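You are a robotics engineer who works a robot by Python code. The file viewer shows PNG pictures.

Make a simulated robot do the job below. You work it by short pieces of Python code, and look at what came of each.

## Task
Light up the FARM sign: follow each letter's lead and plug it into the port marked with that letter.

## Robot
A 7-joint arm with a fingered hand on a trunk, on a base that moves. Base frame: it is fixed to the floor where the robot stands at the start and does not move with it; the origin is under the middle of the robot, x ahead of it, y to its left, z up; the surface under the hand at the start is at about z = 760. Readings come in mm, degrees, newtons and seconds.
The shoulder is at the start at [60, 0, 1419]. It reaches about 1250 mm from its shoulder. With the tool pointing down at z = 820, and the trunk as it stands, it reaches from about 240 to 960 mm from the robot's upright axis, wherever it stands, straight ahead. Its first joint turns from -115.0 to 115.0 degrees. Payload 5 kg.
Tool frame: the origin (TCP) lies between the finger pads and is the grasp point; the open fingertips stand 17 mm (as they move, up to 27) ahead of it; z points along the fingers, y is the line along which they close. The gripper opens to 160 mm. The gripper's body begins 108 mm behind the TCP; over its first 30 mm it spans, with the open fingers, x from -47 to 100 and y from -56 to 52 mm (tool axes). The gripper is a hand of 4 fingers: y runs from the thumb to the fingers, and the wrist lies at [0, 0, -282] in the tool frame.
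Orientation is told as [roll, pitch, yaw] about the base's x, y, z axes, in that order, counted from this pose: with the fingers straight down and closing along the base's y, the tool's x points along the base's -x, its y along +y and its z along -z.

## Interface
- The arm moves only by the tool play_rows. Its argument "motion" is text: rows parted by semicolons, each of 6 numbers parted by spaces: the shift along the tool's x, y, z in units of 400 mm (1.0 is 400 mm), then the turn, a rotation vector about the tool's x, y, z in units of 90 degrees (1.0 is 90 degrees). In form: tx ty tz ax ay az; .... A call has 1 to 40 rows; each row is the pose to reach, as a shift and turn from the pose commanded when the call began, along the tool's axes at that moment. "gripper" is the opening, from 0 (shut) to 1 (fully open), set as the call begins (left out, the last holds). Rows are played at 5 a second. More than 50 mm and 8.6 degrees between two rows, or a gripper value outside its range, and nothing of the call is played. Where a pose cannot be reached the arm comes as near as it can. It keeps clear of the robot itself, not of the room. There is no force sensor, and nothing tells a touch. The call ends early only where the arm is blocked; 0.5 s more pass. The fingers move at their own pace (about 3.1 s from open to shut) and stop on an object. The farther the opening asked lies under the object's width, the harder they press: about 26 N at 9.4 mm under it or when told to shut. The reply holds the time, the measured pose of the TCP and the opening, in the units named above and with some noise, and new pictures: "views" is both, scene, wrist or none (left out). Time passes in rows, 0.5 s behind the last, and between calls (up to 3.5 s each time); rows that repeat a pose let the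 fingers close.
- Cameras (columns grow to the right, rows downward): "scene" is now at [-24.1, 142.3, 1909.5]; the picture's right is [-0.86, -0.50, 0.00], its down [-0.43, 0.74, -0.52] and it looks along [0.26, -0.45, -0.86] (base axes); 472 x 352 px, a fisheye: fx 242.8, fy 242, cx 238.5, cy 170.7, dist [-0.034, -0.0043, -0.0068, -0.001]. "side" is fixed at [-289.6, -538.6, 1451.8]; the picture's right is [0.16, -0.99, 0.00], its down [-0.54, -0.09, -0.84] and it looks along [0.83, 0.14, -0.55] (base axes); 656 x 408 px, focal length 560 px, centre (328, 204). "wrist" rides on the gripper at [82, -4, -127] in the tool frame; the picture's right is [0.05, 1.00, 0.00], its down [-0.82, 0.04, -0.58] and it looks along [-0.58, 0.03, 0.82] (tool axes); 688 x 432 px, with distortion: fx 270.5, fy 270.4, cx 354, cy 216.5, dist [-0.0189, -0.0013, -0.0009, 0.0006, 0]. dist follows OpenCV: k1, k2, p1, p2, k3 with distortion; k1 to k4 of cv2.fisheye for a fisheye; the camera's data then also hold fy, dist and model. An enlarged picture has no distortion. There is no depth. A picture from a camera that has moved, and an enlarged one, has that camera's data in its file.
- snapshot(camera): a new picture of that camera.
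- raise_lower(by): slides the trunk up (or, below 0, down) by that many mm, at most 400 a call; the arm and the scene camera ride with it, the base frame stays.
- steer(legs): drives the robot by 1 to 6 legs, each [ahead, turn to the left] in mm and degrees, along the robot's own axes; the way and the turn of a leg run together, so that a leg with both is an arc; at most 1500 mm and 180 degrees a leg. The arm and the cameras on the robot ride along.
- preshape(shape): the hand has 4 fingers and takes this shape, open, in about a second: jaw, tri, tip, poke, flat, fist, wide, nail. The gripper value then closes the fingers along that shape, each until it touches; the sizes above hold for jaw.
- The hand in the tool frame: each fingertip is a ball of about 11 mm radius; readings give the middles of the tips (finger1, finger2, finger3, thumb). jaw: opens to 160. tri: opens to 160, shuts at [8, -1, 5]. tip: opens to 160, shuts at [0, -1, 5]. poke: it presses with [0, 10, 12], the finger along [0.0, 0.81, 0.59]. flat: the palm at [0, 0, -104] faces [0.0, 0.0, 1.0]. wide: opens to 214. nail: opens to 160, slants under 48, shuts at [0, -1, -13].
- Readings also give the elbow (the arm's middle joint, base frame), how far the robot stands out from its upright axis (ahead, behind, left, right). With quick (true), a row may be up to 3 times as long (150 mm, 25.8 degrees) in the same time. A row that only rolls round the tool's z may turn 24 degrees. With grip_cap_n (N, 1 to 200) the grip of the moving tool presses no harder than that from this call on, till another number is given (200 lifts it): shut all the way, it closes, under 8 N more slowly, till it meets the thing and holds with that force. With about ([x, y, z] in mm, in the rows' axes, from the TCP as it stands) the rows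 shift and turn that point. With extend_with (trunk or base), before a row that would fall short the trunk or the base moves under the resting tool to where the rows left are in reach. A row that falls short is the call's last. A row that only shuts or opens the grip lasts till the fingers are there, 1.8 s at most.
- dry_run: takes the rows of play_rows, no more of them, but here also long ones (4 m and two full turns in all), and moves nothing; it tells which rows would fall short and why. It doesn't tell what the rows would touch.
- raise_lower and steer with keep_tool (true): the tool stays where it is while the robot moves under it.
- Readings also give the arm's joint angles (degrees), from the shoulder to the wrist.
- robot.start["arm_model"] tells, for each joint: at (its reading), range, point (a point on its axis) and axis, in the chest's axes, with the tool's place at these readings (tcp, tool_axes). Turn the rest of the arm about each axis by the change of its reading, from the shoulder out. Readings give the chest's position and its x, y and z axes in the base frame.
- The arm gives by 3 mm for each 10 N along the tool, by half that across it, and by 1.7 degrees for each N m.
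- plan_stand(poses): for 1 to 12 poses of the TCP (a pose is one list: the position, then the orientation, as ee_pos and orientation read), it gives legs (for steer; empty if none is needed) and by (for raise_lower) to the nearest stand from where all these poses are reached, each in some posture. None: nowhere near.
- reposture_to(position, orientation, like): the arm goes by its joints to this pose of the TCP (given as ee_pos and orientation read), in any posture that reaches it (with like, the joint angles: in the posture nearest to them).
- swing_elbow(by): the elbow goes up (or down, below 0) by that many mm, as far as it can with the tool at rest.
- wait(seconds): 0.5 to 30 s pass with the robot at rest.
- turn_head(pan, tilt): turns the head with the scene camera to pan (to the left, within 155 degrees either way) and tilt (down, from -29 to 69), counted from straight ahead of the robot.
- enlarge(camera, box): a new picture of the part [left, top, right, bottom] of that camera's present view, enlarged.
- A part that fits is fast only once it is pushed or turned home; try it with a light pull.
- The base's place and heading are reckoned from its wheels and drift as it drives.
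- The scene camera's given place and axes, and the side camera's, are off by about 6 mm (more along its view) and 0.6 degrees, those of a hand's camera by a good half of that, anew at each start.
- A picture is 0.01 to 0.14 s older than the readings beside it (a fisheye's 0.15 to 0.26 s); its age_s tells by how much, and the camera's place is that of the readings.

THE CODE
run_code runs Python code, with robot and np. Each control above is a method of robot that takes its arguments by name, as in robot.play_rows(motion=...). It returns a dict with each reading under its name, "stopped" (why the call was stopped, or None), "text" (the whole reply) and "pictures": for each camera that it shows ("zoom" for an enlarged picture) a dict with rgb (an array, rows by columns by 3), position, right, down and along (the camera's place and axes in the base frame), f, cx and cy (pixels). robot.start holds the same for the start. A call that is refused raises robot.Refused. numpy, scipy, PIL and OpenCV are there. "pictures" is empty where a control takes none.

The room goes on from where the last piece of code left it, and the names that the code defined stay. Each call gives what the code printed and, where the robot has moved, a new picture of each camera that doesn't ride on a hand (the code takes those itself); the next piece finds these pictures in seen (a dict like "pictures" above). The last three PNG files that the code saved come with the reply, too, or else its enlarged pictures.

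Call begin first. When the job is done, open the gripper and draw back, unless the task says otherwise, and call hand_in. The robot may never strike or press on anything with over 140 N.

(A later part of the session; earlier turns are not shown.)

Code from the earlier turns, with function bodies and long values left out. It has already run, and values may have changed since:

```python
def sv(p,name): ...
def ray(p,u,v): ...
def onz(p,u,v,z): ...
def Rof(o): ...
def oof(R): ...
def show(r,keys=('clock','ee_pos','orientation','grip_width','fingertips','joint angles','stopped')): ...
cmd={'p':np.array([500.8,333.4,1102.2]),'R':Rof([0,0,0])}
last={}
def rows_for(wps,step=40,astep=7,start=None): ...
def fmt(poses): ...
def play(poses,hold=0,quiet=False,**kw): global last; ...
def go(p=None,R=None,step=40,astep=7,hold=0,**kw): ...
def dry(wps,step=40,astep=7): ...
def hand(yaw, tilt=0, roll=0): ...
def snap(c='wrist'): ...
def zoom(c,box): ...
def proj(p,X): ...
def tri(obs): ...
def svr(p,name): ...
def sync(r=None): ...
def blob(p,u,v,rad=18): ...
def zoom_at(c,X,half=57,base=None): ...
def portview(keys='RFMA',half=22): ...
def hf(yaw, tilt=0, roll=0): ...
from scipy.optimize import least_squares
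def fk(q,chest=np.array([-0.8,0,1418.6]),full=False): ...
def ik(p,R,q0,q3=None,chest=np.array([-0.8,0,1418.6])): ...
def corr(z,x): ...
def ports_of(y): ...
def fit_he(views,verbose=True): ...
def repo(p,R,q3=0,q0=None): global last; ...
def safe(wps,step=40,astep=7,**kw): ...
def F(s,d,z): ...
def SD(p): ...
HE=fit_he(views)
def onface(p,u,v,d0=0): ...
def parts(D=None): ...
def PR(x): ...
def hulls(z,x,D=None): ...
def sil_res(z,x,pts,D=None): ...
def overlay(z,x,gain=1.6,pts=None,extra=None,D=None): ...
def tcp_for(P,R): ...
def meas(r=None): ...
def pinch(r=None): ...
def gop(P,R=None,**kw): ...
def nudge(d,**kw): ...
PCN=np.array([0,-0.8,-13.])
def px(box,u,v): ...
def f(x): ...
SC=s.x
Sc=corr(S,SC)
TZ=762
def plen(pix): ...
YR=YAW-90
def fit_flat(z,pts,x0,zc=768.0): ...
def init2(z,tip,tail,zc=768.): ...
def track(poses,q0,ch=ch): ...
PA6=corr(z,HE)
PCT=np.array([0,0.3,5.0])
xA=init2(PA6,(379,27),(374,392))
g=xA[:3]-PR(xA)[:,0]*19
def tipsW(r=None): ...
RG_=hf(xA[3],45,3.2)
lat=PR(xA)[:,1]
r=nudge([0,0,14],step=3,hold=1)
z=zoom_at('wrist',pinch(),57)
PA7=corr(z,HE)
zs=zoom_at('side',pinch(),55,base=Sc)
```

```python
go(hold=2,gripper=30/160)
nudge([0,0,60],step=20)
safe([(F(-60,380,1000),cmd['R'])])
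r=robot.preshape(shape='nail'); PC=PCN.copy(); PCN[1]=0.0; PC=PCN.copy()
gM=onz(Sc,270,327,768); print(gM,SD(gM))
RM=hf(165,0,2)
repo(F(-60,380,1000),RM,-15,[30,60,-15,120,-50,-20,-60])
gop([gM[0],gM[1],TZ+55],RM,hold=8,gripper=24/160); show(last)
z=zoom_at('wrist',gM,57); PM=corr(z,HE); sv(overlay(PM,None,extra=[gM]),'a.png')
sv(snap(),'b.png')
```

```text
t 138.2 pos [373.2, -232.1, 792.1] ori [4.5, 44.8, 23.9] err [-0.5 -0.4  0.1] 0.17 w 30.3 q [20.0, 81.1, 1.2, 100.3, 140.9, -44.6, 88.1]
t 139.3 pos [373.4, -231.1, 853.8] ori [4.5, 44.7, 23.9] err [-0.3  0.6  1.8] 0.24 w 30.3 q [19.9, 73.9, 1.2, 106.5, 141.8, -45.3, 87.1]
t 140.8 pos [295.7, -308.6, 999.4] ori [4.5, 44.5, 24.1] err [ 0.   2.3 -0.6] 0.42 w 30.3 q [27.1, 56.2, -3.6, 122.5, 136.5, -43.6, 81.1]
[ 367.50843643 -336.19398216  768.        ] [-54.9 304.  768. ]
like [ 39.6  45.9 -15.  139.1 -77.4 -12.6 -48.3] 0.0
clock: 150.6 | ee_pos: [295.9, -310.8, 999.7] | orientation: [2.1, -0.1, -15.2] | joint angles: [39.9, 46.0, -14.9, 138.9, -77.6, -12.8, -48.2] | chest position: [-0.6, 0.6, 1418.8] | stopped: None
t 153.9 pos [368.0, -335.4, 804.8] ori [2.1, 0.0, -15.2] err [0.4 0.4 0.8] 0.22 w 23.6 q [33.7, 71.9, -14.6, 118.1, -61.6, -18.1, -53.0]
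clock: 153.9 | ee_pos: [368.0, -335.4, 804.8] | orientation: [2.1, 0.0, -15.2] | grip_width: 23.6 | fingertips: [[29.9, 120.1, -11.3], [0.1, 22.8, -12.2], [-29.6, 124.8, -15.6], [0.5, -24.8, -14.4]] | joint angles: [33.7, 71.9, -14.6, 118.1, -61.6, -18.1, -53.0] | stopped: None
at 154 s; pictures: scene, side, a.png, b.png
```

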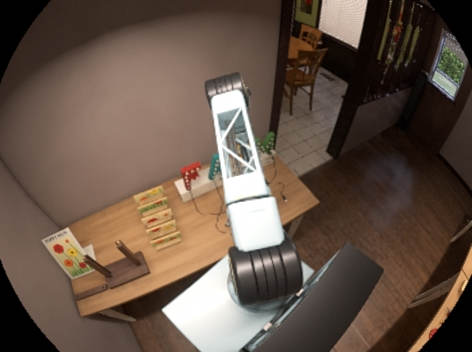

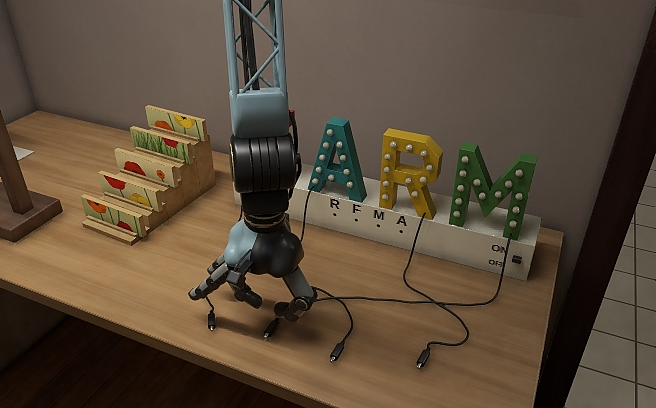

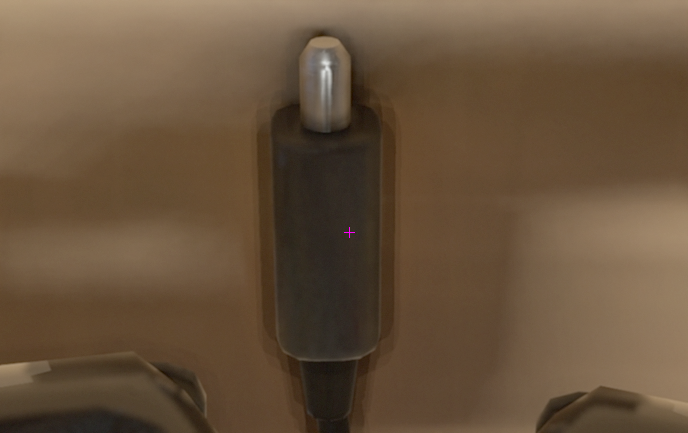

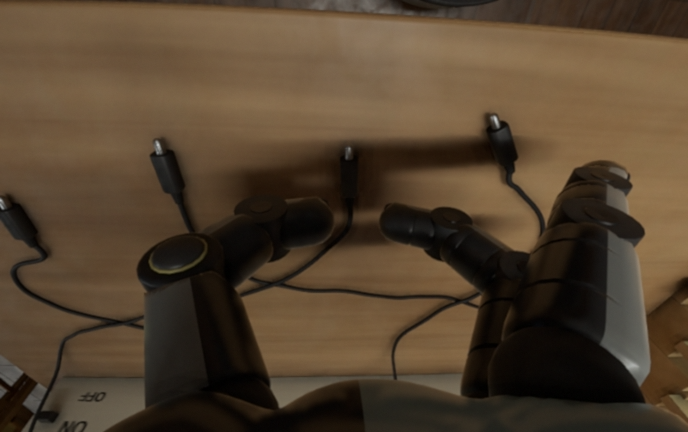

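```python
gF=onz(Sc,338,351,768)
z=zoom_at('wrist',gF,57); PF=corr(z,HE); sv(overlay(PF,None,extra=[gF]),'a.png')
g=xA[:3]-PR(xA)[:,0]*12
RA=hf(xA[3],0,3)
gop([g[0],g[1],TZ+55],RA,hold=2); show(last)
z=zoom_at('wrist',g,57); PA8=corr(z,HE); sv(overlay(PA8,xA,extra=[g]),'b.png')
```

```text
t 155.7 pos [363.6, -233.5, 802.5] ori [2.9, 0.0, 20.7] err [ 0.7 -0.5 -1.5] 0.17 w 23.6 q [12.4, 76.6, -23.1, 125.4, -54.7, -30.6, -79.1]
clock: 155.7 | ee_pos: [363.6, -233.5, 802.5] | orientation: [2.9, 0.0, 20.7] | grip_width: 23.6 | fingertips: [[30.7, 124.1, -13.5], [0.0, 22.7, -10.6], [-29.6, 124.8, -15.6], [0.5, -24.8, -14.4]] | joint angles: [12.4, 76.6, -23.1, 125.4, -54.7, -30.6, -79.1] | stopped: None
at 156 s; pictures: scene, side, a.png, b.png
```

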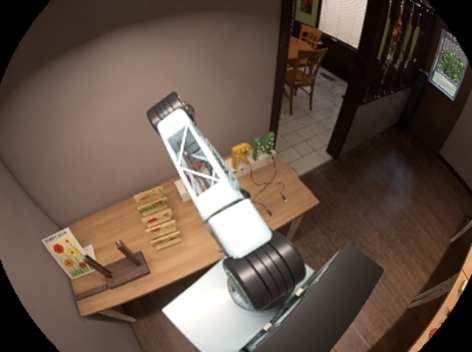

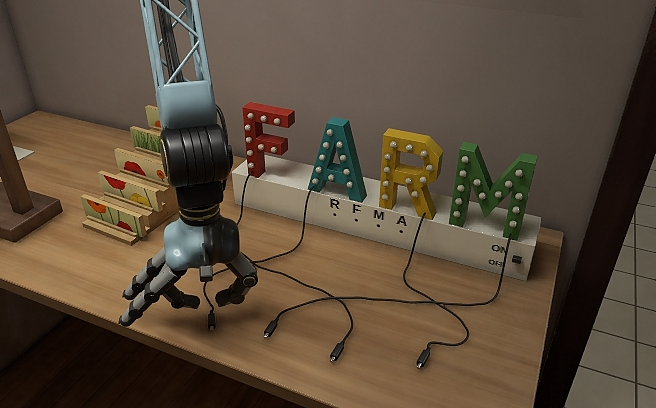

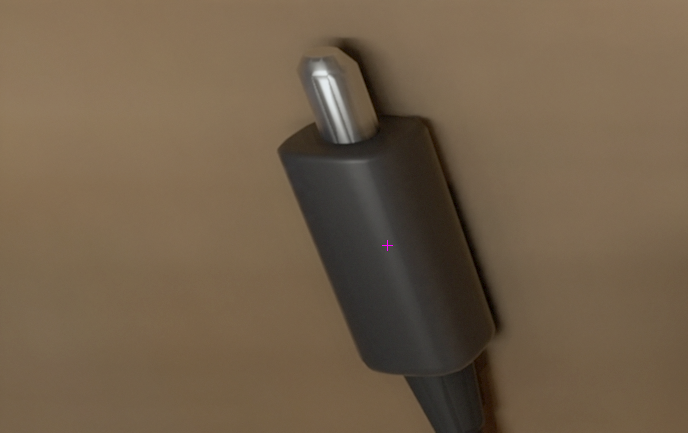

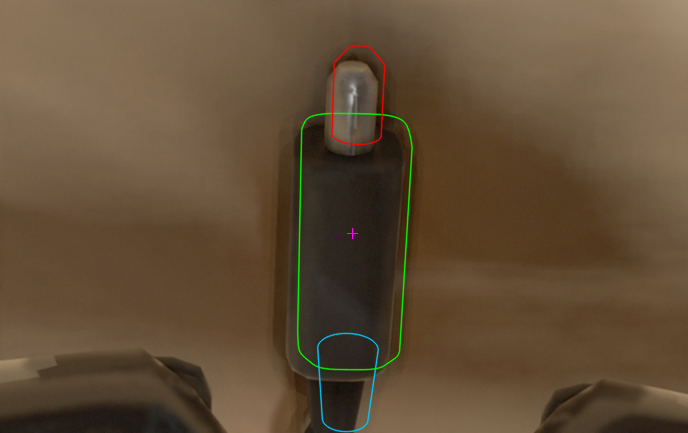

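```python
def init_tp(z,tip,other,uo,zc=768.,ho=0):
    a=onz(z,*tip,zc); b=onz(z,*other,zc+ho); b[2]=zc; d=(a-b)/np.linalg.norm(a-b)
    print('len',np.linalg.norm(a-b).round(1),'expected',9.5-uo)
    return np.array([*(a-d*9.5),np.degrees(np.arctan2(d[1],d[0]))%360,0,0])
xF=init_tp(PF,(321,55),(410,372),-27,ho=5); print('F',xF.round(1),SD(xF[:3])); sv(overlay(PF,xF),'a.png')
xA=init_tp(PA8,(351,68),(337,380),-27,ho=6); print('A',xA.round(1))
def nail_pick(x,flip=True,u=-12,roll=3,cap=5):
    g=x[:3]+PR(x)[:,0]*u
    R=hf(x[3],0,roll) if flip else hand(x[3],0,roll)
    gop([g[0],g[1],TZ+24],R,hold=1,step=12,gripper=23/160,quiet=True)
    gop([g[0],g[1],TZ+15],R,hold=1,step=4,quiet=True)
    gop([g[0],g[1],TZ+11.5],R,hold=2,step=2); print('pinch',pinch().round(1),g.round(1))
    r=go(hold=8,gripper=0.0,grip_cap_n=cap); show(r)
    r=nudge([0,0,32],step=8,hold=1); show(r)
nail_pick(xA)
z=zoom_at('wrist',pinch(),57); sv(overlay(corr(z,HE),None,extra=[pinch()]),'b.png')
```

```text
len 35.9 expected 36.5
F [ 321.8 -451.9  768.   163.9    0.     0. ] [ 68.9 317.1 768. ]
len 35.5 expected 36.5
A [ 354.1 -238.1  768.   199.8    0.     0. ]
t 158.6 pos [366.2, -233.0, 760.7] ori [2.9, 0.1, 20.0] err [1.  0.4 0.2] 0.22 w 23.6 q [12.6, 81.5, -22.1, 121.1, -52.4, -30.9, -78.7]
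pinch [ 366.4 -233.6  773.7] [ 365.4 -234.   768. ]
t 161.4 pos [364.8, -232.8, 760.9] ori [3.5, 0.0, 20.1] err [-0.4  0.6  0.4] 0.56 w 6.2 q [13.3, 81.3, -21.8, 121.1, -53.7, -30.8, -78.3]
clock: 161.4 | ee_pos: [364.8, -232.8, 760.9] | orientation: [3.5, 0.0, 20.1] | grip_width: 6.2 | fingertips: [[29.7, 99.8, 2.6], [0.5, 12.1, -12.1], [-30.1, 105.1, -0.8], [0.5, -17.5, -13.6]] | joint angles: [13.3, 81.3, -21.8, 121.1, -53.7, -30.8, -78.3] | stopped: None
t 162.6 pos [364.6, -234.9, 792.1] ori [2.9, 0.1, 20.0] err [-0.6 -1.5 -0.4] 0.22 w 6.2 q [12.6, 77.9, -22.8, 124.2, -54.2, -30.6, -78.4]
clock: 162.6 | ee_pos: [364.6, -234.9, 792.1] | orientation: [2.9, 0.1, 20.0] | grip_width: 6.2 | fingertips: [[29.7, 99.8, 2.6], [0.5, 12.1, -12.1], [-30.5, 99.8, 1.1], [0.5, -17.5, -13.6]] | joint angles: [12.6, 77.9, -22.8, 124.2, -54.2, -30.6, -78.4] | stopped: None
at 163 s; pictures: scene, side, a.png, b.png
```

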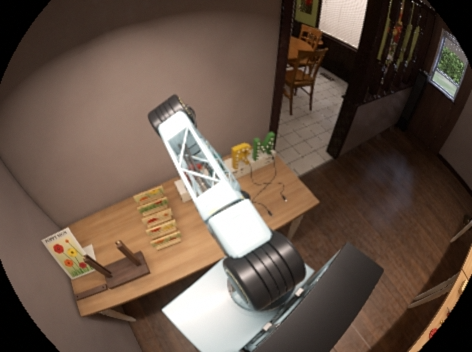

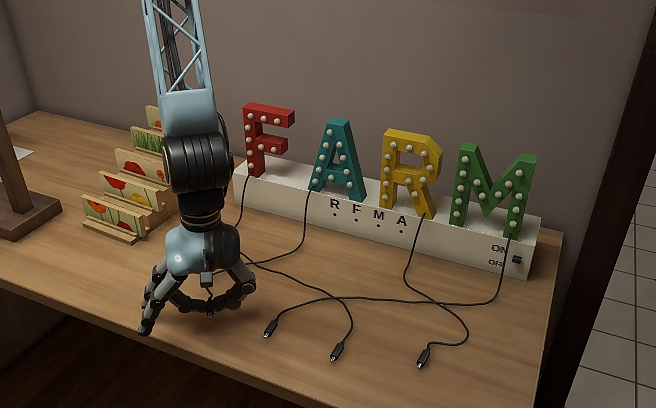

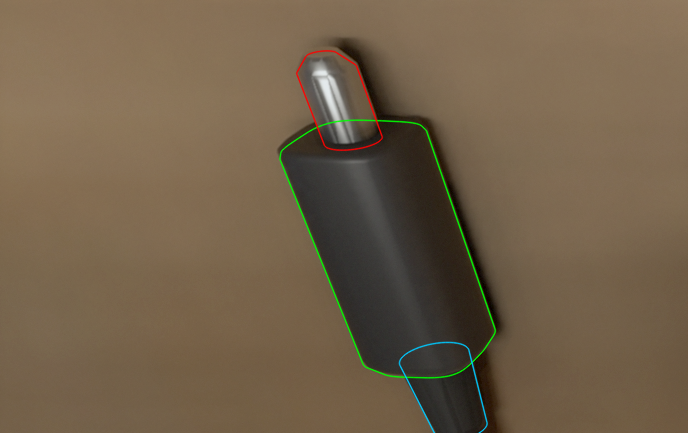

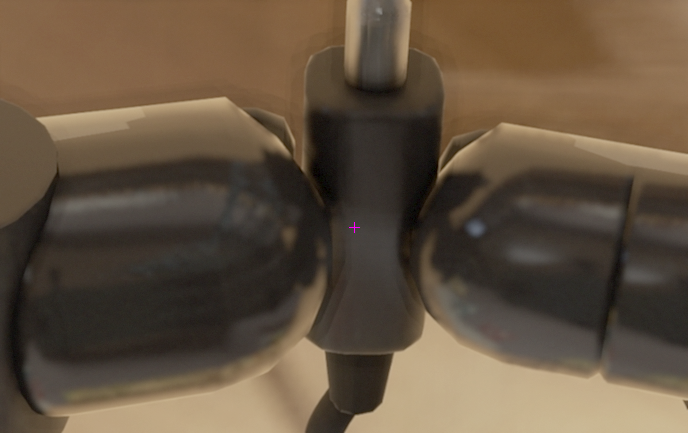

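```python
def dirv(y): return np.array([np.cos(np.radians(y)),np.sin(np.radians(y)),0])
cross=xF[:3]-PR(xF)[:,0]*13.6
YA=222
P1=cross+dirv(YA)*26; P1[2]=815
R1=hf(YA,0,3)
safe([(tcp_for(F(-140,335,850),cmd['R']),cmd['R']),(tcp_for([P1[0],P1[1],850],R1),R1),(tcp_for(P1,R1),R1)],step=18,astep=4,hold=1); show(last)
z=zoom_at('wrist',pinch(),57); sv(overlay(corr(z,HE),None,extra=[pinch()]),'a.png')
zs=zoom_at('side',pinch()-[0,0,20],55,base=Sc); sv(overlay(zs,None),'b.png')
sv(snap(),'c.png')
```

```text
t 167.2 pos [314.5, -471.6, 802.1] ori [3.0, -0.1, 41.8] err [-0.6  1.   0.1] 0.22 w 6.1 q [31.2, 79.7, -33.7, 106.6, -88.8, -33.6, -83.1]
clock: 167.2 | ee_pos: [314.5, -471.6, 802.1] | orientation: [3.0, -0.1, 41.8] | grip_width: 6.1 | fingertips: [[29.7, 99.8, 2.6], [0.5, 12.1, -12.1], [-30.5, 99.8, 1.1], [0.5, -17.5, -13.6]] | joint angles: [31.2, 79.7, -33.7, 106.6, -88.8, -33.6, -83.1] | stopped: None
at 167 s; pictures: scene, side, a.png, b.png, c.png
```

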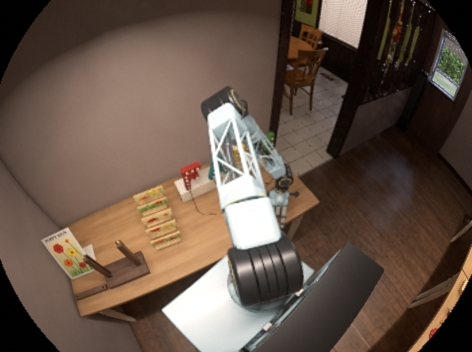

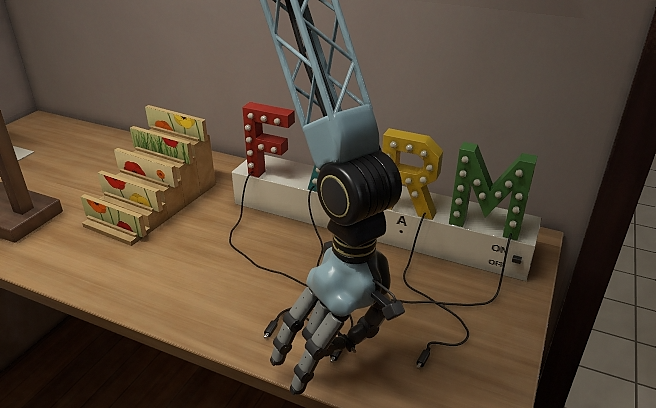

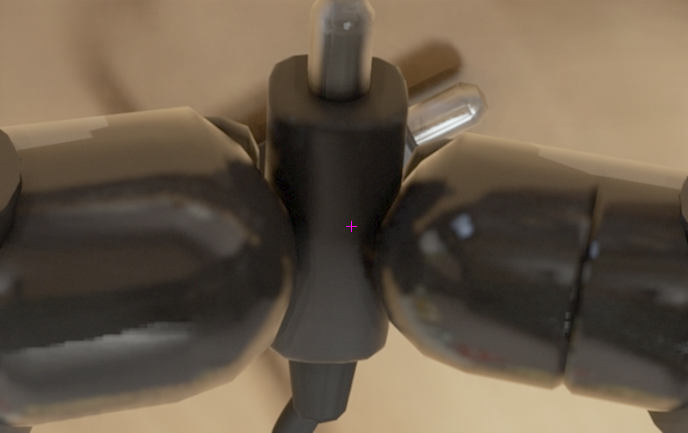

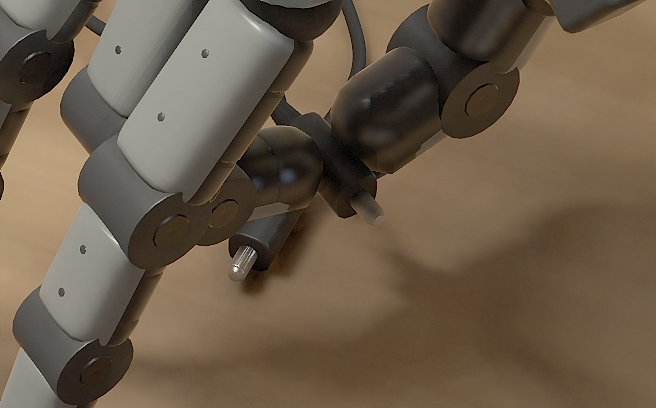

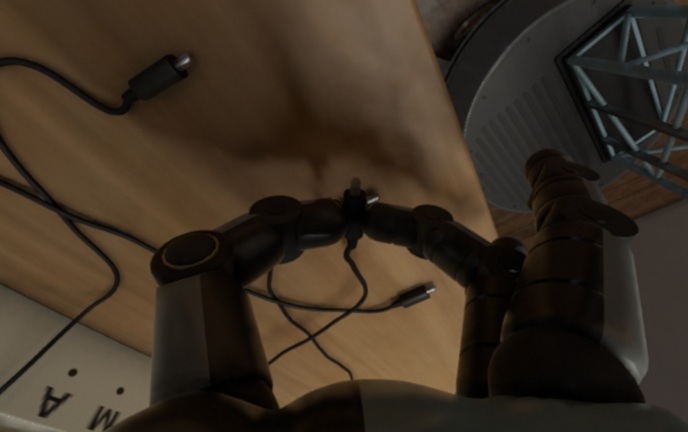

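```python
R1=hf(YA,-6,3)
gop([P1[0],P1[1],790],R1,step=8,hold=1)
gop([P1[0],P1[1],778],R1,step=3,hold=2); show(last)
z=zoom_at('wrist',pinch()-dirv(YA)*5,57); sv(overlay(corr(z,HE),xF,extra=[pinch()]),'a.png')
zs=zoom_at('side',pinch(),55,base=Sc); sv(overlay(zs,None),'b.png')
```

```text
t 168.5 pos [316.5, -471.9, 777.3] ori [3.1, -6.1, 41.8] err [ 0.4 -0.2  0.2] 0.18 w 6.1 q [35.8, 81.9, -31.9, 103.2, -88.8, -38.0, -85.8]
t 169.9 pos [316.0, -471.8, 766.1] ori [3.0, -6.0, 41.7] err [-0.1 -0.1  1. ] 0.02 w 6.1 q [36.1, 83.0, -31.5, 102.2, -88.3, -37.7, -86.0]
clock: 169.9 | ee_pos: [316.0, -471.8, 766.1] | orientation: [3.0, -6.0, 41.7] | grip_width: 6.1 | fingertips: [[29.7, 99.8, 2.6], [0.5, 12.1, -12.1], [-30.5, 99.8, 1.1], [0.5, -17.5, -13.6]] | joint angles: [36.1, 83.0, -31.5, 102.2, -88.3, -37.7, -86.0] | stopped: None
at 170 s; pictures: scene, side, a.png, b.png
```

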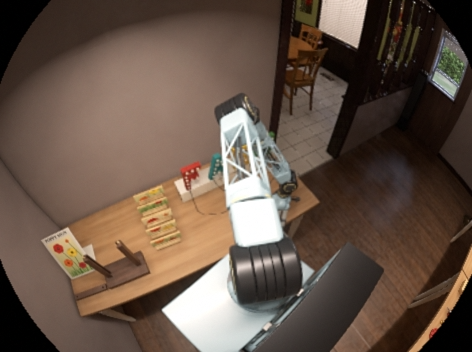

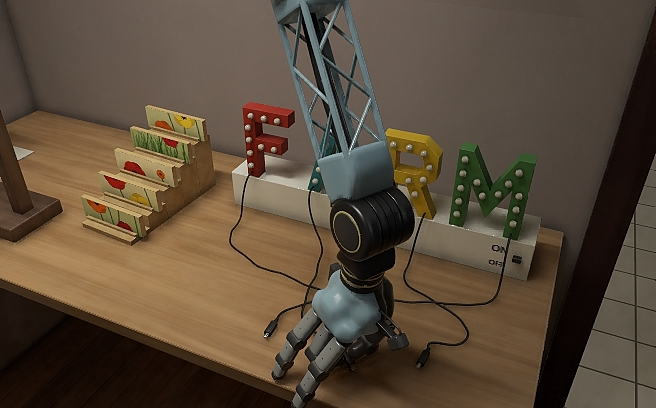

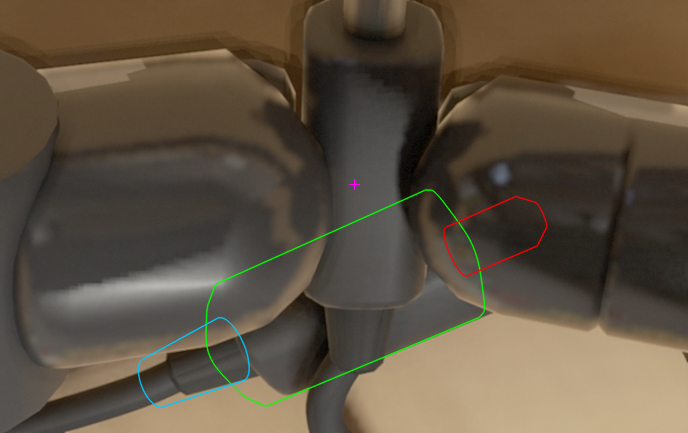

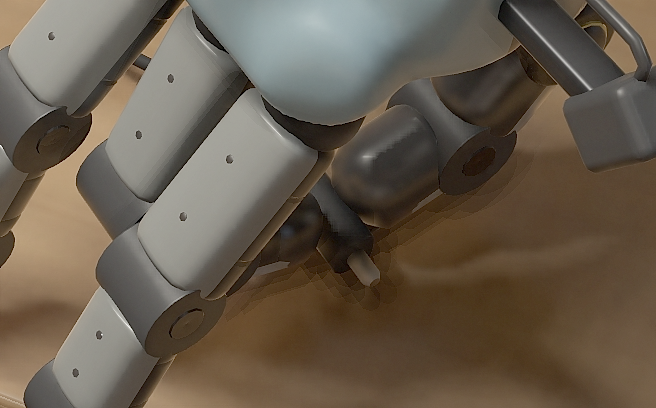

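```python
nudge([0,0,-1.5],hold=1)
r=go(hold=4,gripper=10/160); show(r)
r=go(hold=4,gripper=26/160); show(r)
nudge([0,0,50],step=8,hold=1)
z=zoom_at('wrist',[P1[0]+5,P1[1]+5,770],57); PA9=corr(z,HE); sv(overlay(PA9,None),'a.png')
sv(snap(),'b.png')
```

```text
t 170.4 pos [317.4, -471.5, 764.6] ori [3.0, -6.0, 41.7] err [1.3 0.2 1. ] 0.02 w 6.1 q [36.1, 83.2, -31.4, 102.0, -88.2, -37.6, -86.0]
t 171.7 pos [317.4, -471.7, 764.6] ori [3.0, -6.0, 41.7] err [ 1.3 -0.   1. ] 0.02 w 8.9 q [36.1, 83.2, -31.4, 102.0, -88.2, -37.6, -85.9]
clock: 171.7 | ee_pos: [317.4, -471.7, 764.6] | orientation: [3.0, -6.0, 41.7] | grip_width: 8.9 | fingertips: [[29.7, 99.8, 2.6], [-0.2, 14.0, -11.2], [-30.5, 99.8, 1.1], [0.6, -19.8, -13.9]] | joint angles: [36.1, 83.2, -31.4, 102.0, -88.2, -37.6, -85.9] | stopped: None
t 173.5 pos [317.4, -471.7, 764.5] ori [3.0, -6.0, 41.7] err [ 1.3 -0.   0.9] 0.02 w 25.4 q [36.1, 83.2, -31.4, 102.0, -88.2, -37.6, -85.9]
clock: 173.5 | ee_pos: [317.4, -471.7, 764.5] | orientation: [3.0, -6.0, 41.7] | grip_width: 25.4 | fingertips: [[29.3, 121.4, -12.2], [-0.3, 23.1, -11.5], [-29.9, 123.1, -12.5], [-0.3, -25.5, -14.0]] | joint angles: [36.1, 83.2, -31.4, 102.0, -88.2, -37.6, -85.9] | stopped: None
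t 175.4 pos [317.0, -471.7, 813.2] ori [3.0, -6.0, 41.7] err [ 0.9 -0.  -0.4] 0.02 w 25.4 q [34.8, 78.5, -33.4, 106.2, -90.6, -38.9, -85.2]
at 175 s; pictures: scene, side, a.png, b.png
```

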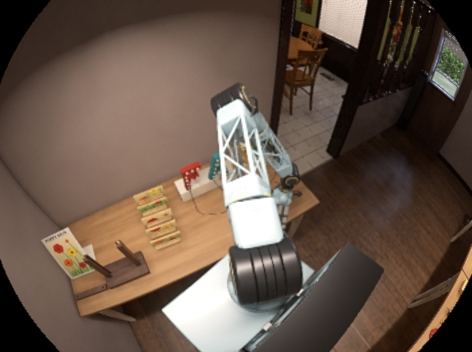

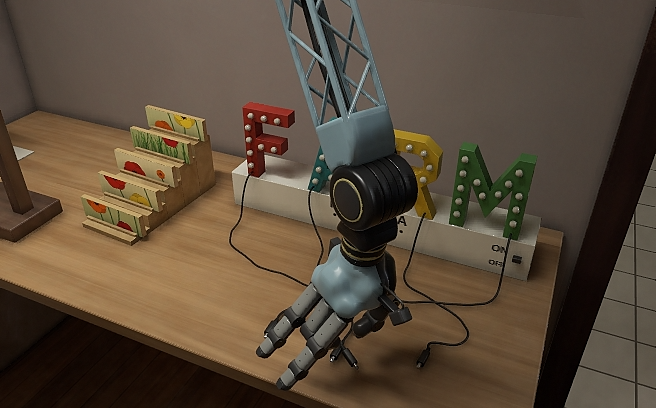

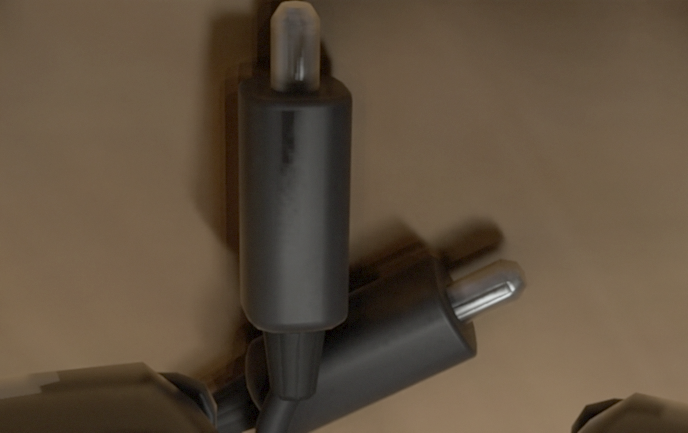

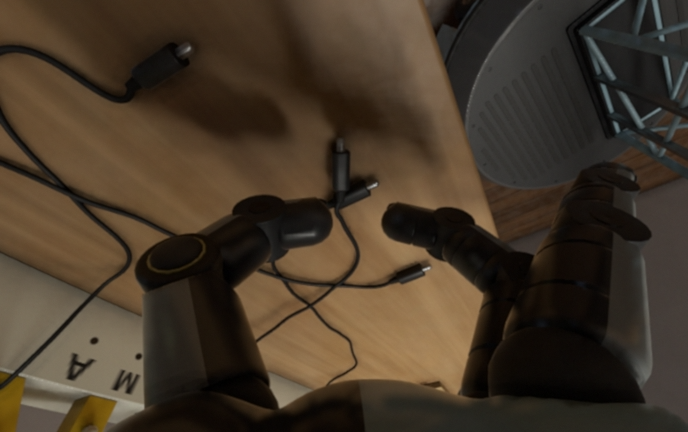

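```python
safe([(cmd['p']+[0,0,100],cmd['R']),(F(40,380,1000),hf(215,0,0))])
zs=zoom_at('side',[P1[0],P1[1],770],55,base=Sc); SA=corr(zs,SC); sv(overlay(SA,None),'a.png')
r=robot.preshape(shape='tip'); PC=PCT.copy()
RG_=hf(222,42,4)
repo(F(40,380,1000),RG_,0,[40,60,0,110,140,-44,86])
gop([P1[0],P1[1],TZ+55],RG_,hold=10,gripper=26/160,grip_cap_n=200); show(last)
z=zoom_at('wrist',[P1[0]+4,P1[1]+4,772],62); PA10=corr(z,HE); sv(overlay(PA10,None),'b.png')
```

```text
t 177.1 pos [268.2, -408.0, 1000.4] ori [-0.1, 0.2, 35.1] err [-0.7 -0.7  0.4] 0.25 w 25.5 q [24.7, 57.0, -42.5, 131.2, -89.9, -34.3, -86.3]
like [ 39.1  54.8  -0.  127.  101.4 -41.8  86.5] 0.0
clock: 186.0 | ee_pos: [269.2, -407.3, 999.4] | orientation: [5.2, 41.9, 45.4] | joint angles: [40.1, 54.8, 1.0, 126.8, 100.9, -42.7, 86.9] | chest position: [0.2, -0.3, 1418.3] | stopped: None
t 189.5 pos [320.5, -469.9, 819.5] ori [5.3, 42.0, 45.6] err [ 2.1  1.4 -1.2] 0.15 w 26.5 q [41.1, 76.8, 0.1, 102.9, 101.6, -42.4, 83.7]
clock: 189.5 | ee_pos: [320.5, -469.9, 819.5] | orientation: [5.3, 42.0, 45.6] | grip_width: 26.5 | fingertips: [[30.0, 123.7, -14.8], [0.5, 22.6, 6.7], [-30.7, 124.4, -14.5], [0.4, -25.9, 3.9]] | joint angles: [41.1, 76.8, 0.1, 102.9, 101.6, -42.4, 83.7] | stopped: None
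at 190 s; pictures: scene, side, a.png, b.png
```

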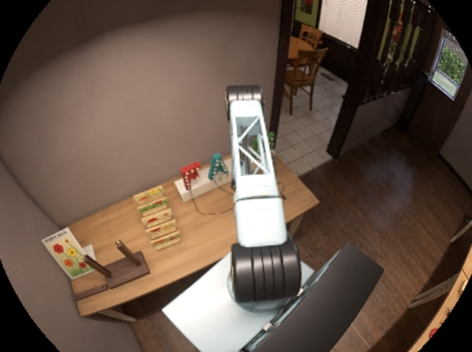

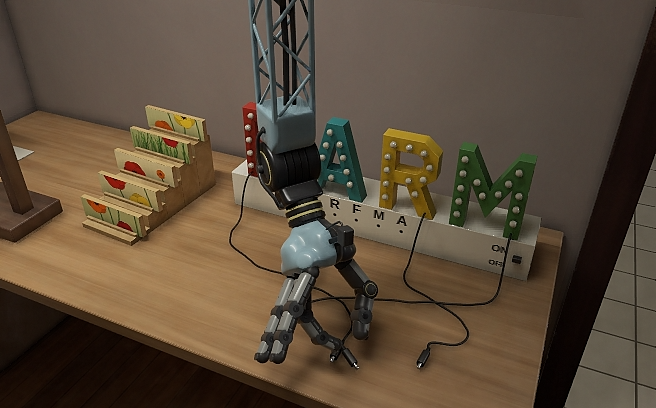

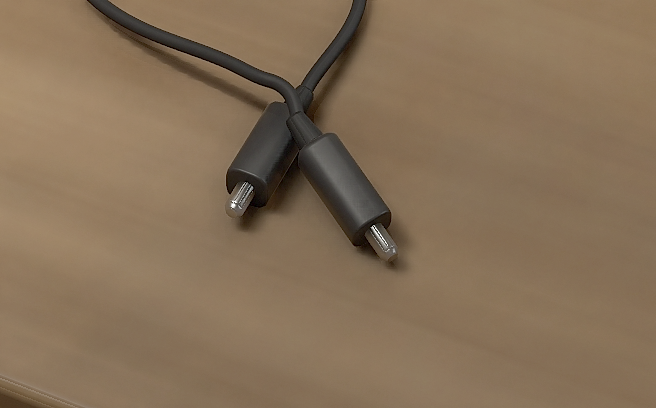

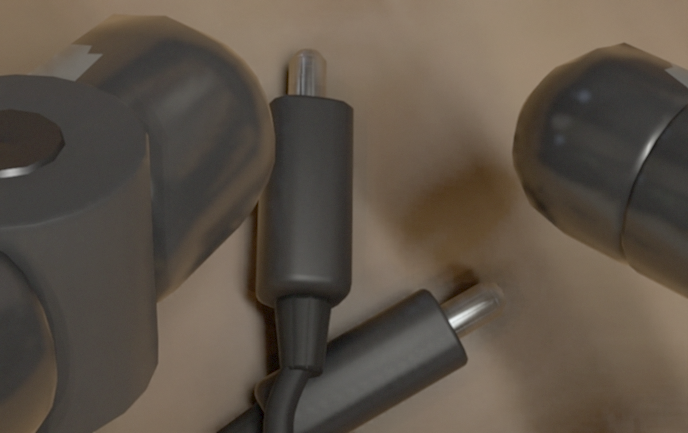

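```python
def fit_prop(obs,x0,zc=768.0,free_z=False):
    def X(y): return np.array([y[0],y[1],y[4] if free_z else zc,y[2],y[3],0])
    def f(y):
        e=[]
        for i,(z,pts) in enumerate(obs):
            x=X(y).copy()
            if i>0: x[:3]+=y[5]*np.array(z['right'])+y[6]*np.array(z['down'])
            e+=sil_res(z,x,pts)
        return e+[0.01*(y[4]-x0[2]),y[5]*0.05,y[6]*0.05]
    s=least_squares(f,[x0[0],x0[1],x0[3],x0[4],x0[2],0,0],loss='soft_l1',f_scale=0.3); print(np.round(s.fun,1),s.x[5:].round(1))
    return X(s.x),s.x[5:]
x0=init2(PA10,(308,50),(300,373)); x0[4]=-11
pw={'b':[(353,120),(353,200),(351,285),(257,230),(256,285),(300,96),(330,98)],'p':[(288,70),(288,90),(327,70),(327,90),(308,49)],'r':[(276,310),(280,362),(330,312),(324,368)]}
psd={'b':[(337,135),(365,172),(390,210),(300,166),(325,203),(351,241)],'p':[(366,237),(380,256),(386,228),(397,247),(393,260)],'r':[(288,123),(303,113)]}
xA,off=fit_prop([(PA10,pw),(SA,psd)],x0); print(xA.round(1))
xF=init_tp(PA10,(503,289),(270,415),-27,ho=0); print(xF.round(1))
a=overlay(PA10,xA); a=overlay({**PA10,'rgb':a},xF,gain=1); sv(a,'a.png')
x2=xA.copy(); x2[:3]+=off[0]*SA['right']+off[1]*SA['down']; sv(overlay(SA,x2),'b.png')
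for u in(-10,-21): print(u,(xA[:3]+PR(xA)[:,0]*u).round(1))
```

```text
len 44.7
[ 0.2  0.4  0.2  0.4  0.3  0.1  0.1  0.1  0.1 -0.1 -0.  -0.2  0.  -0.1  0.1  0.  -0.   0.  -0.5 -0.  -0.4 -0.2  0.1 -0.1  0.1 -0.4 -0.4 -0.2 -0.2  0.   0.
  0. ] [0.7 0.7]
[ 312.  -484.6  768.   222.3  -12.7    0. ]
len 36.3 expected 36.5
[ 319.7 -451.2  768.   162.     0.     0. ]
-10 [ 319.3 -478.   770.2]
-21 [ 327.2 -470.8  772.6]
at 190 s; pictures: a.png, b.png
```

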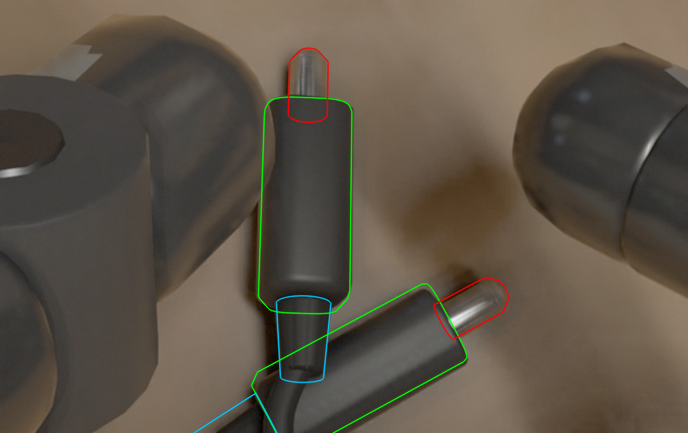

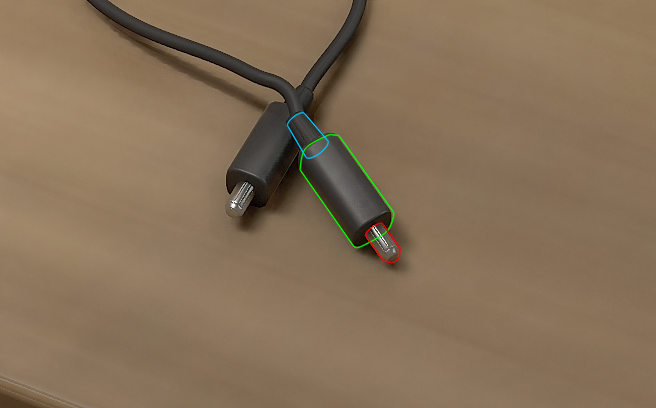

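```python
RG_=hf(xA[3],45,3.2)
g1=xA[:3]+PR(xA)[:,0]*-10; g2=xA[:3]+PR(xA)[:,0]*-21
gop([g1[0],g1[1],795],RG_,step=10,hold=1,gripper=22/160)
gop([g1[0],g1[1],778],RG_,step=4,hold=2); print(pinch().round(1),tipsW()[:,2].round(1))
z=zoom_at('wrist',g2,62); z=corr(z,HE); sv(overlay(z,xA,extra=[pinch()]),'a.png')
gop([g2[0],g2[1],777.5],RG_,step=2,hold=2); print(pinch().round(1),tipsW()[:,2].round(1))
z=zoom_at('wrist',g2,62); PA11=corr(z,HE); sv(overlay(PA11,xA,extra=[pinch()]),'b.png')
zs=zoom_at('side',g2,55,base=Sc); sv(overlay(zs,None),'c.png')
```

```text
t 190.7 pos [322.9, -475.1, 797.9] ori [4.8, 45.1, 45.6] err [ 0.7  0.9 -0.6] 0.28 w 22.0 q [39.4, 80.6, -0.5, 99.0, 102.1, -44.9, 84.6]
t 192.2 pos [321.2, -474.4, 781.3] ori [4.9, 44.9, 45.6] err [-1.   1.6 -0.2] 0.3 w 22.1 q [39.5, 82.5, -0.6, 97.4, 101.9, -44.7, 84.9]
[ 318.2 -476.4  777.8] [820.7 778.6 778.4 777.1]
t 193.9 pos [330.2, -467.2, 781.2] ori [4.9, 44.9, 45.6] err [0.1 1.6 0.2] 0.3 w 22.1 q [38.9, 82.6, 0.1, 97.1, 102.6, -45.4, 84.7]
[ 327.2 -469.2  777.7] [820.6 778.5 778.3 777. ]
at 194 s; pictures: scene, side, a.png, b.png, c.png
```

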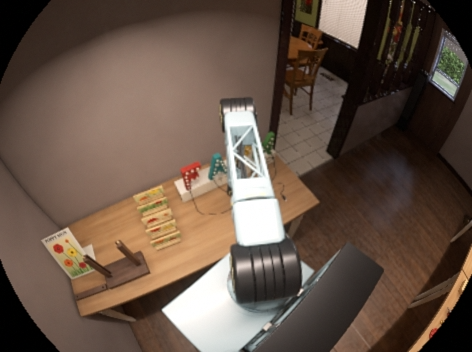

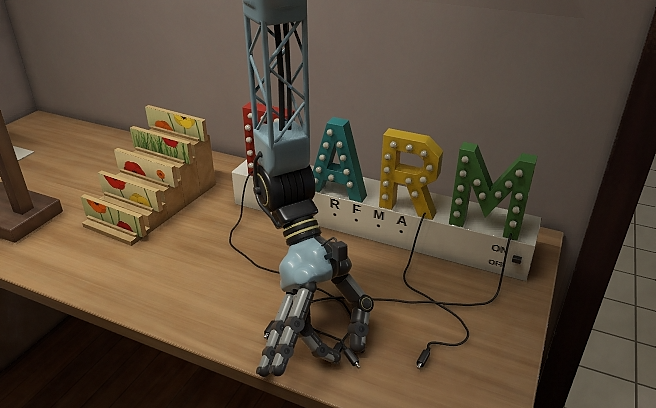

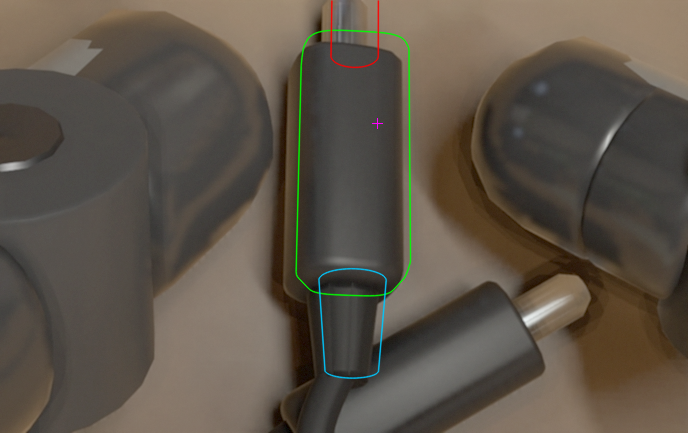

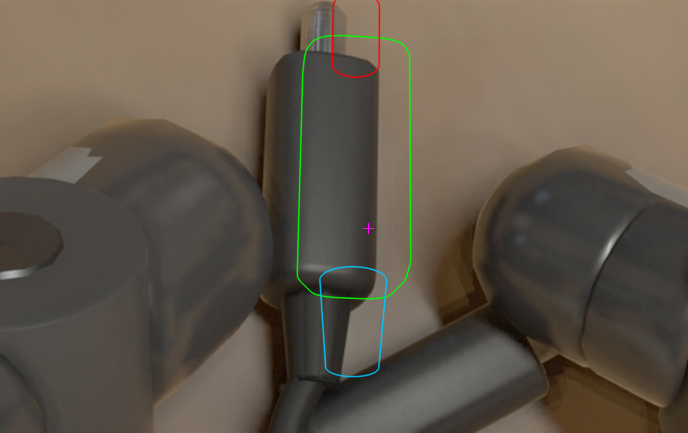

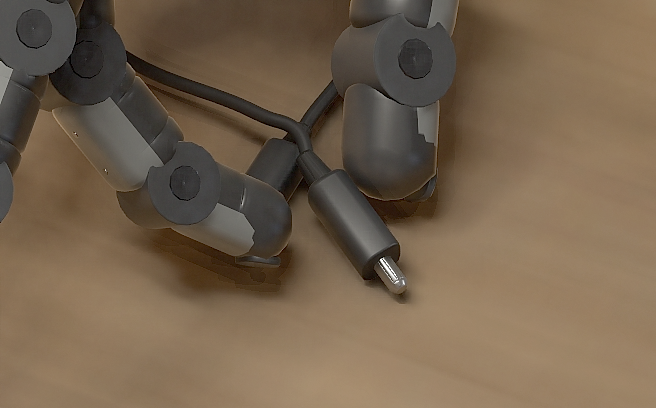

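```python
nudge(PR(xA)[:,1]*4.0,step=2,hold=1)
nudge([0,0,-2.5],hold=1); print(pinch().round(1),tipsW()[:,2].round(1))
r=go(hold=6,gripper=0,grip_cap_n=8); show(r); print(pinch().round(1),tipsW()[:,2].round(1))
zs=zoom_at('side',g2,55,base=Sc); sv(overlay(zs,None),'a.png')
r=nudge([0,0,20],step=4,hold=1); show(r)
z=zoom_at('wrist',pinch()+dirv(222)*5,62); PA11=corr(z,HE); sv(overlay(PA11,None,extra=[pinch()]),'b.png')
zs=zoom_at('side',pinch(),55,base=Sc); sv(overlay(zs,None),'c.png')
```

```text
t 194.9 pos [335.0, -471.7, 781.2] ori [4.9, 44.9, 45.6] err [2.2 0.1 0.2] 0.3 w 22.5 q [39.1, 82.5, 0.2, 96.5, 102.9, -45.6, 83.9]
t 195.4 pos [332.9, -471.9, 779.3] ori [4.6, 45.3, 45.3] err [ 0.1 -0.1  0.8] 0.45 w 22.6 q [39.0, 82.8, 0.1, 96.4, 102.9, -45.7, 84.3]
[ 329.9 -473.9  775.8] [818.3 776.5 775.7 775.2]
t 198.0 pos [334.1, -471.5, 779.4] ori [5.3, 45.0, 46.1] err [1.3 0.3 0.9] 0.57 w 6.2 q [39.2, 82.7, 0.4, 96.3, 103.3, -45.8, 83.4]
clock: 198.0 | ee_pos: [334.1, -471.5, 779.4] | orientation: [5.3, 45.0, 46.1] | grip_width: 6.2 | fingertips: [[29.9, 109.4, -2.5], [-0.1, 8.5, 5.1], [-30.4, 111.0, -3.6], [-0.1, -14.3, 2.6]] | joint angles: [39.2, 82.7, 0.4, 96.3, 103.3, -45.8, 83.4] | stopped: None
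[ 331.1 -473.5  775.9] [809.4 776.3 767.7 776.6]
t 199.7 pos [333.3, -472.2, 798.8] ori [4.5, 44.9, 45.4] err [ 0.5 -0.4  0.3] 0.05 w 0.1 q [39.2, 80.6, 0.2, 98.4, 102.9, -45.5, 84.0]
clock: 199.7 | ee_pos: [333.3, -472.2, 798.8] | orientation: [4.5, 44.9, 45.4] | grip_width: 0.1 | fingertips: [[30.6, 118.9, -9.5], [-0.2, 6.9, 6.2], [-30.5, 119.0, -10.6], [-1.0, -11.3, 4.1]] | joint angles: [39.2, 80.6, 0.2, 98.4, 102.9, -45.5, 84.0] | stopped: None
at 200 s; pictures: scene, side, a.png, b.png, c.png
```

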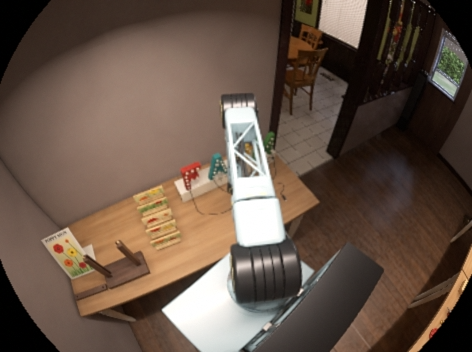

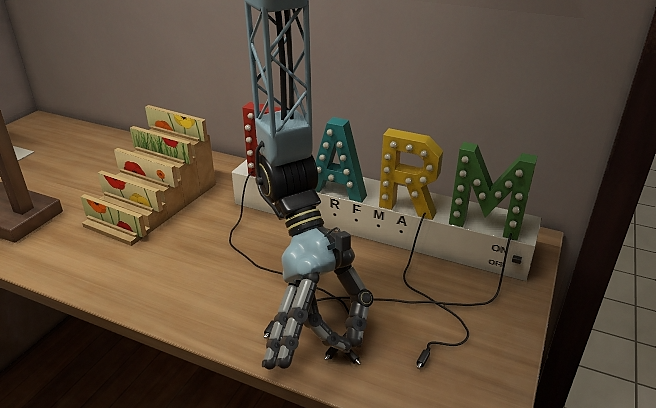

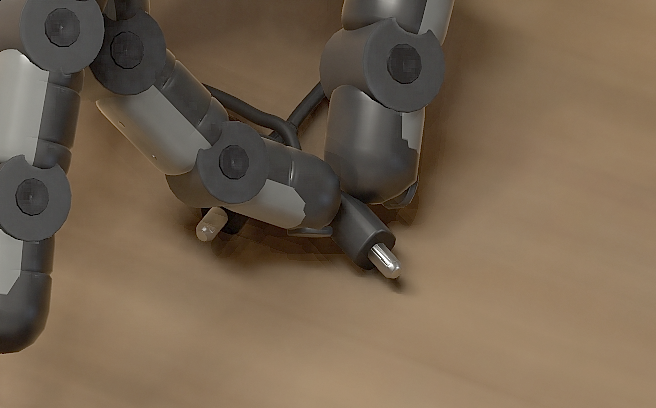

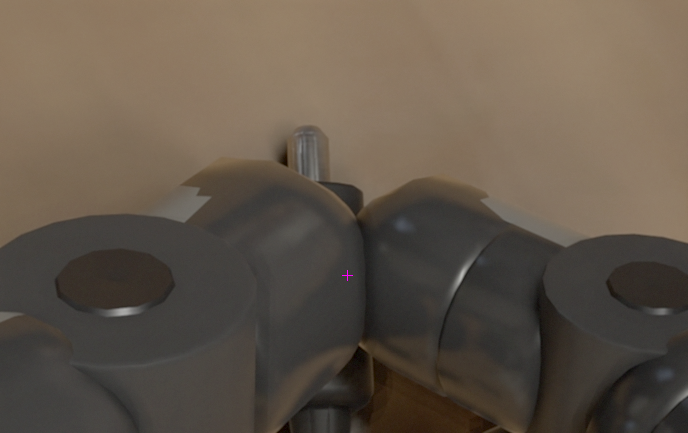

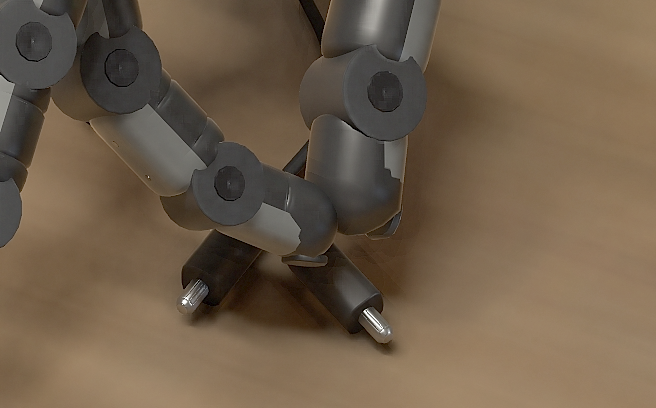

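```python
go(hold=2,gripper=30/160)
nudge([0,0,45],step=15,hold=1)
z=zoom_at('wrist',g2,62); PA12=corr(z,HE); sv(overlay(PA12,xA),'a.png')
safe([(F(-100,400,1020),hf(215,30,0))])
zs=zoom('side',[220,190,500,400]); sv(overlay(zs,None),'b.png')
zs=zoom_at('side',g2,55,base=Sc); SA=corr(zs,SC); sv(overlay(SA,None),'c.png')
```

```text
t 201.1 pos [333.3, -472.2, 798.7] ori [4.5, 44.9, 45.4] err [ 0.5 -0.4  0.2] 0.05 w 29.9 q [39.2, 80.6, 0.2, 98.4, 102.9, -45.5, 84.0]
t 202.1 pos [332.4, -472.2, 842.6] ori [4.5, 44.8, 45.4] err [-0.4 -0.4 -0.9] 0.12 w 30.0 q [39.3, 75.4, 0.3, 102.9, 103.3, -45.7, 83.3]
t 204.2 pos [286.2, -265.5, 1019.9] ori [-0.1, 30.1, 34.9] err [-0.9  1.5 -0.1] 0.14 w 30.0 q [36.2, 47.4, 8.1, 139.1, 102.0, -33.8, 105.1]
at 204 s; pictures: scene, side, a.png, b.png, c.png
```

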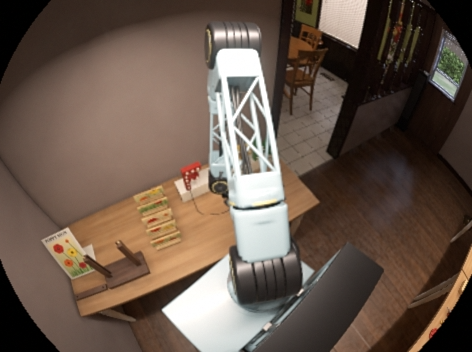

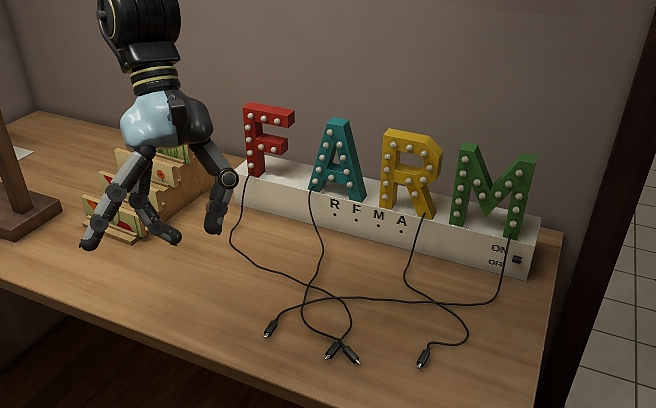

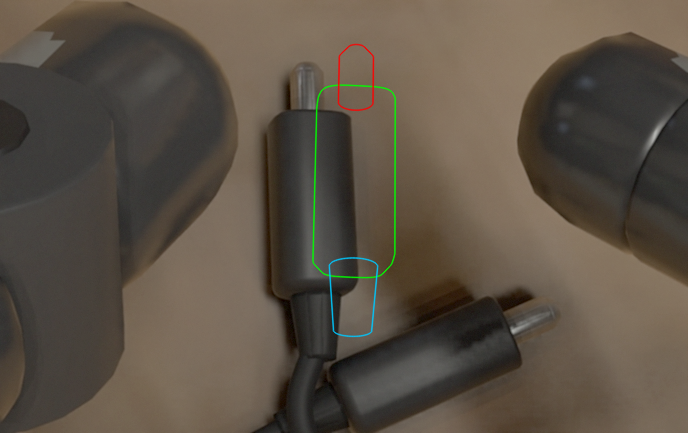

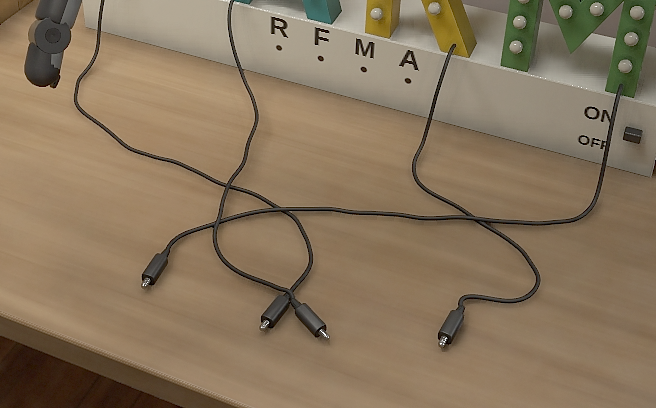

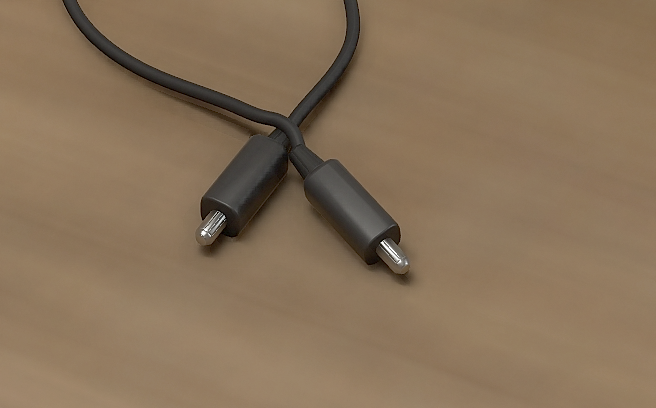

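```python
r=robot.preshape(shape='nail'); PC=PCN.copy()
xA=init2(PA12,(306,64),(317,360)); print(xA.round(1),SD(xA[:3]))
RA=hf(xA[3],0,3)
repo(F(40,380,1000),RA,-30,[30,60,-30,120,-90,-30,-80])
g=xA[:3]-PR(xA)[:,0]*11
gop([g[0],g[1],TZ+55],RA,hold=8,gripper=24/160); show(last)
z=zoom_at('wrist',g,57); PA8=corr(z,HE); sv(overlay(PA8,xA,extra=[g]),'a.png')
W=snap(); sv(W,'b.png'); WE=corr(W,HE)
```

```text
len 46.1
[ 319.4 -487.6  768.   226.4    0.     0. ] [103.9 309.8 768. ]
like [  35.3   51.1  -30.   129.4 -106.1  -23.2  -85.4] 0.0
clock: 213.7 | ee_pos: [267.7, -407.8, 998.9] | orientation: [2.8, -0.2, 46.4] | joint angles: [34.9, 51.5, -30.5, 129.3, -104.8, -23.7, -86.6] | chest position: [0.8, -1.0, 1418.3] | stopped: None
t 217.0 pos [327.5, -477.3, 803.6] ori [2.8, -0.2, 46.3] err [ 1.   1.9 -0.4] 0.29 w 24.2 q [39.6, 74.9, -23.6, 105.3, -99.8, -23.0, -83.0]
clock: 217.0 | ee_pos: [327.5, -477.3, 803.6] | orientation: [2.8, -0.2, 46.3] | grip_width: 24.2 | fingertips: [[30.3, 122.2, -13.5], [-0.1, 21.4, -12.1], [-29.8, 123.9, -14.0], [0.0, -25.4, -14.0]] | joint angles: [39.6, 74.9, -23.6, 105.3, -99.8, -23.0, -83.0] | stopped: None
at 217 s; pictures: scene, side, a.png, b.png
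```

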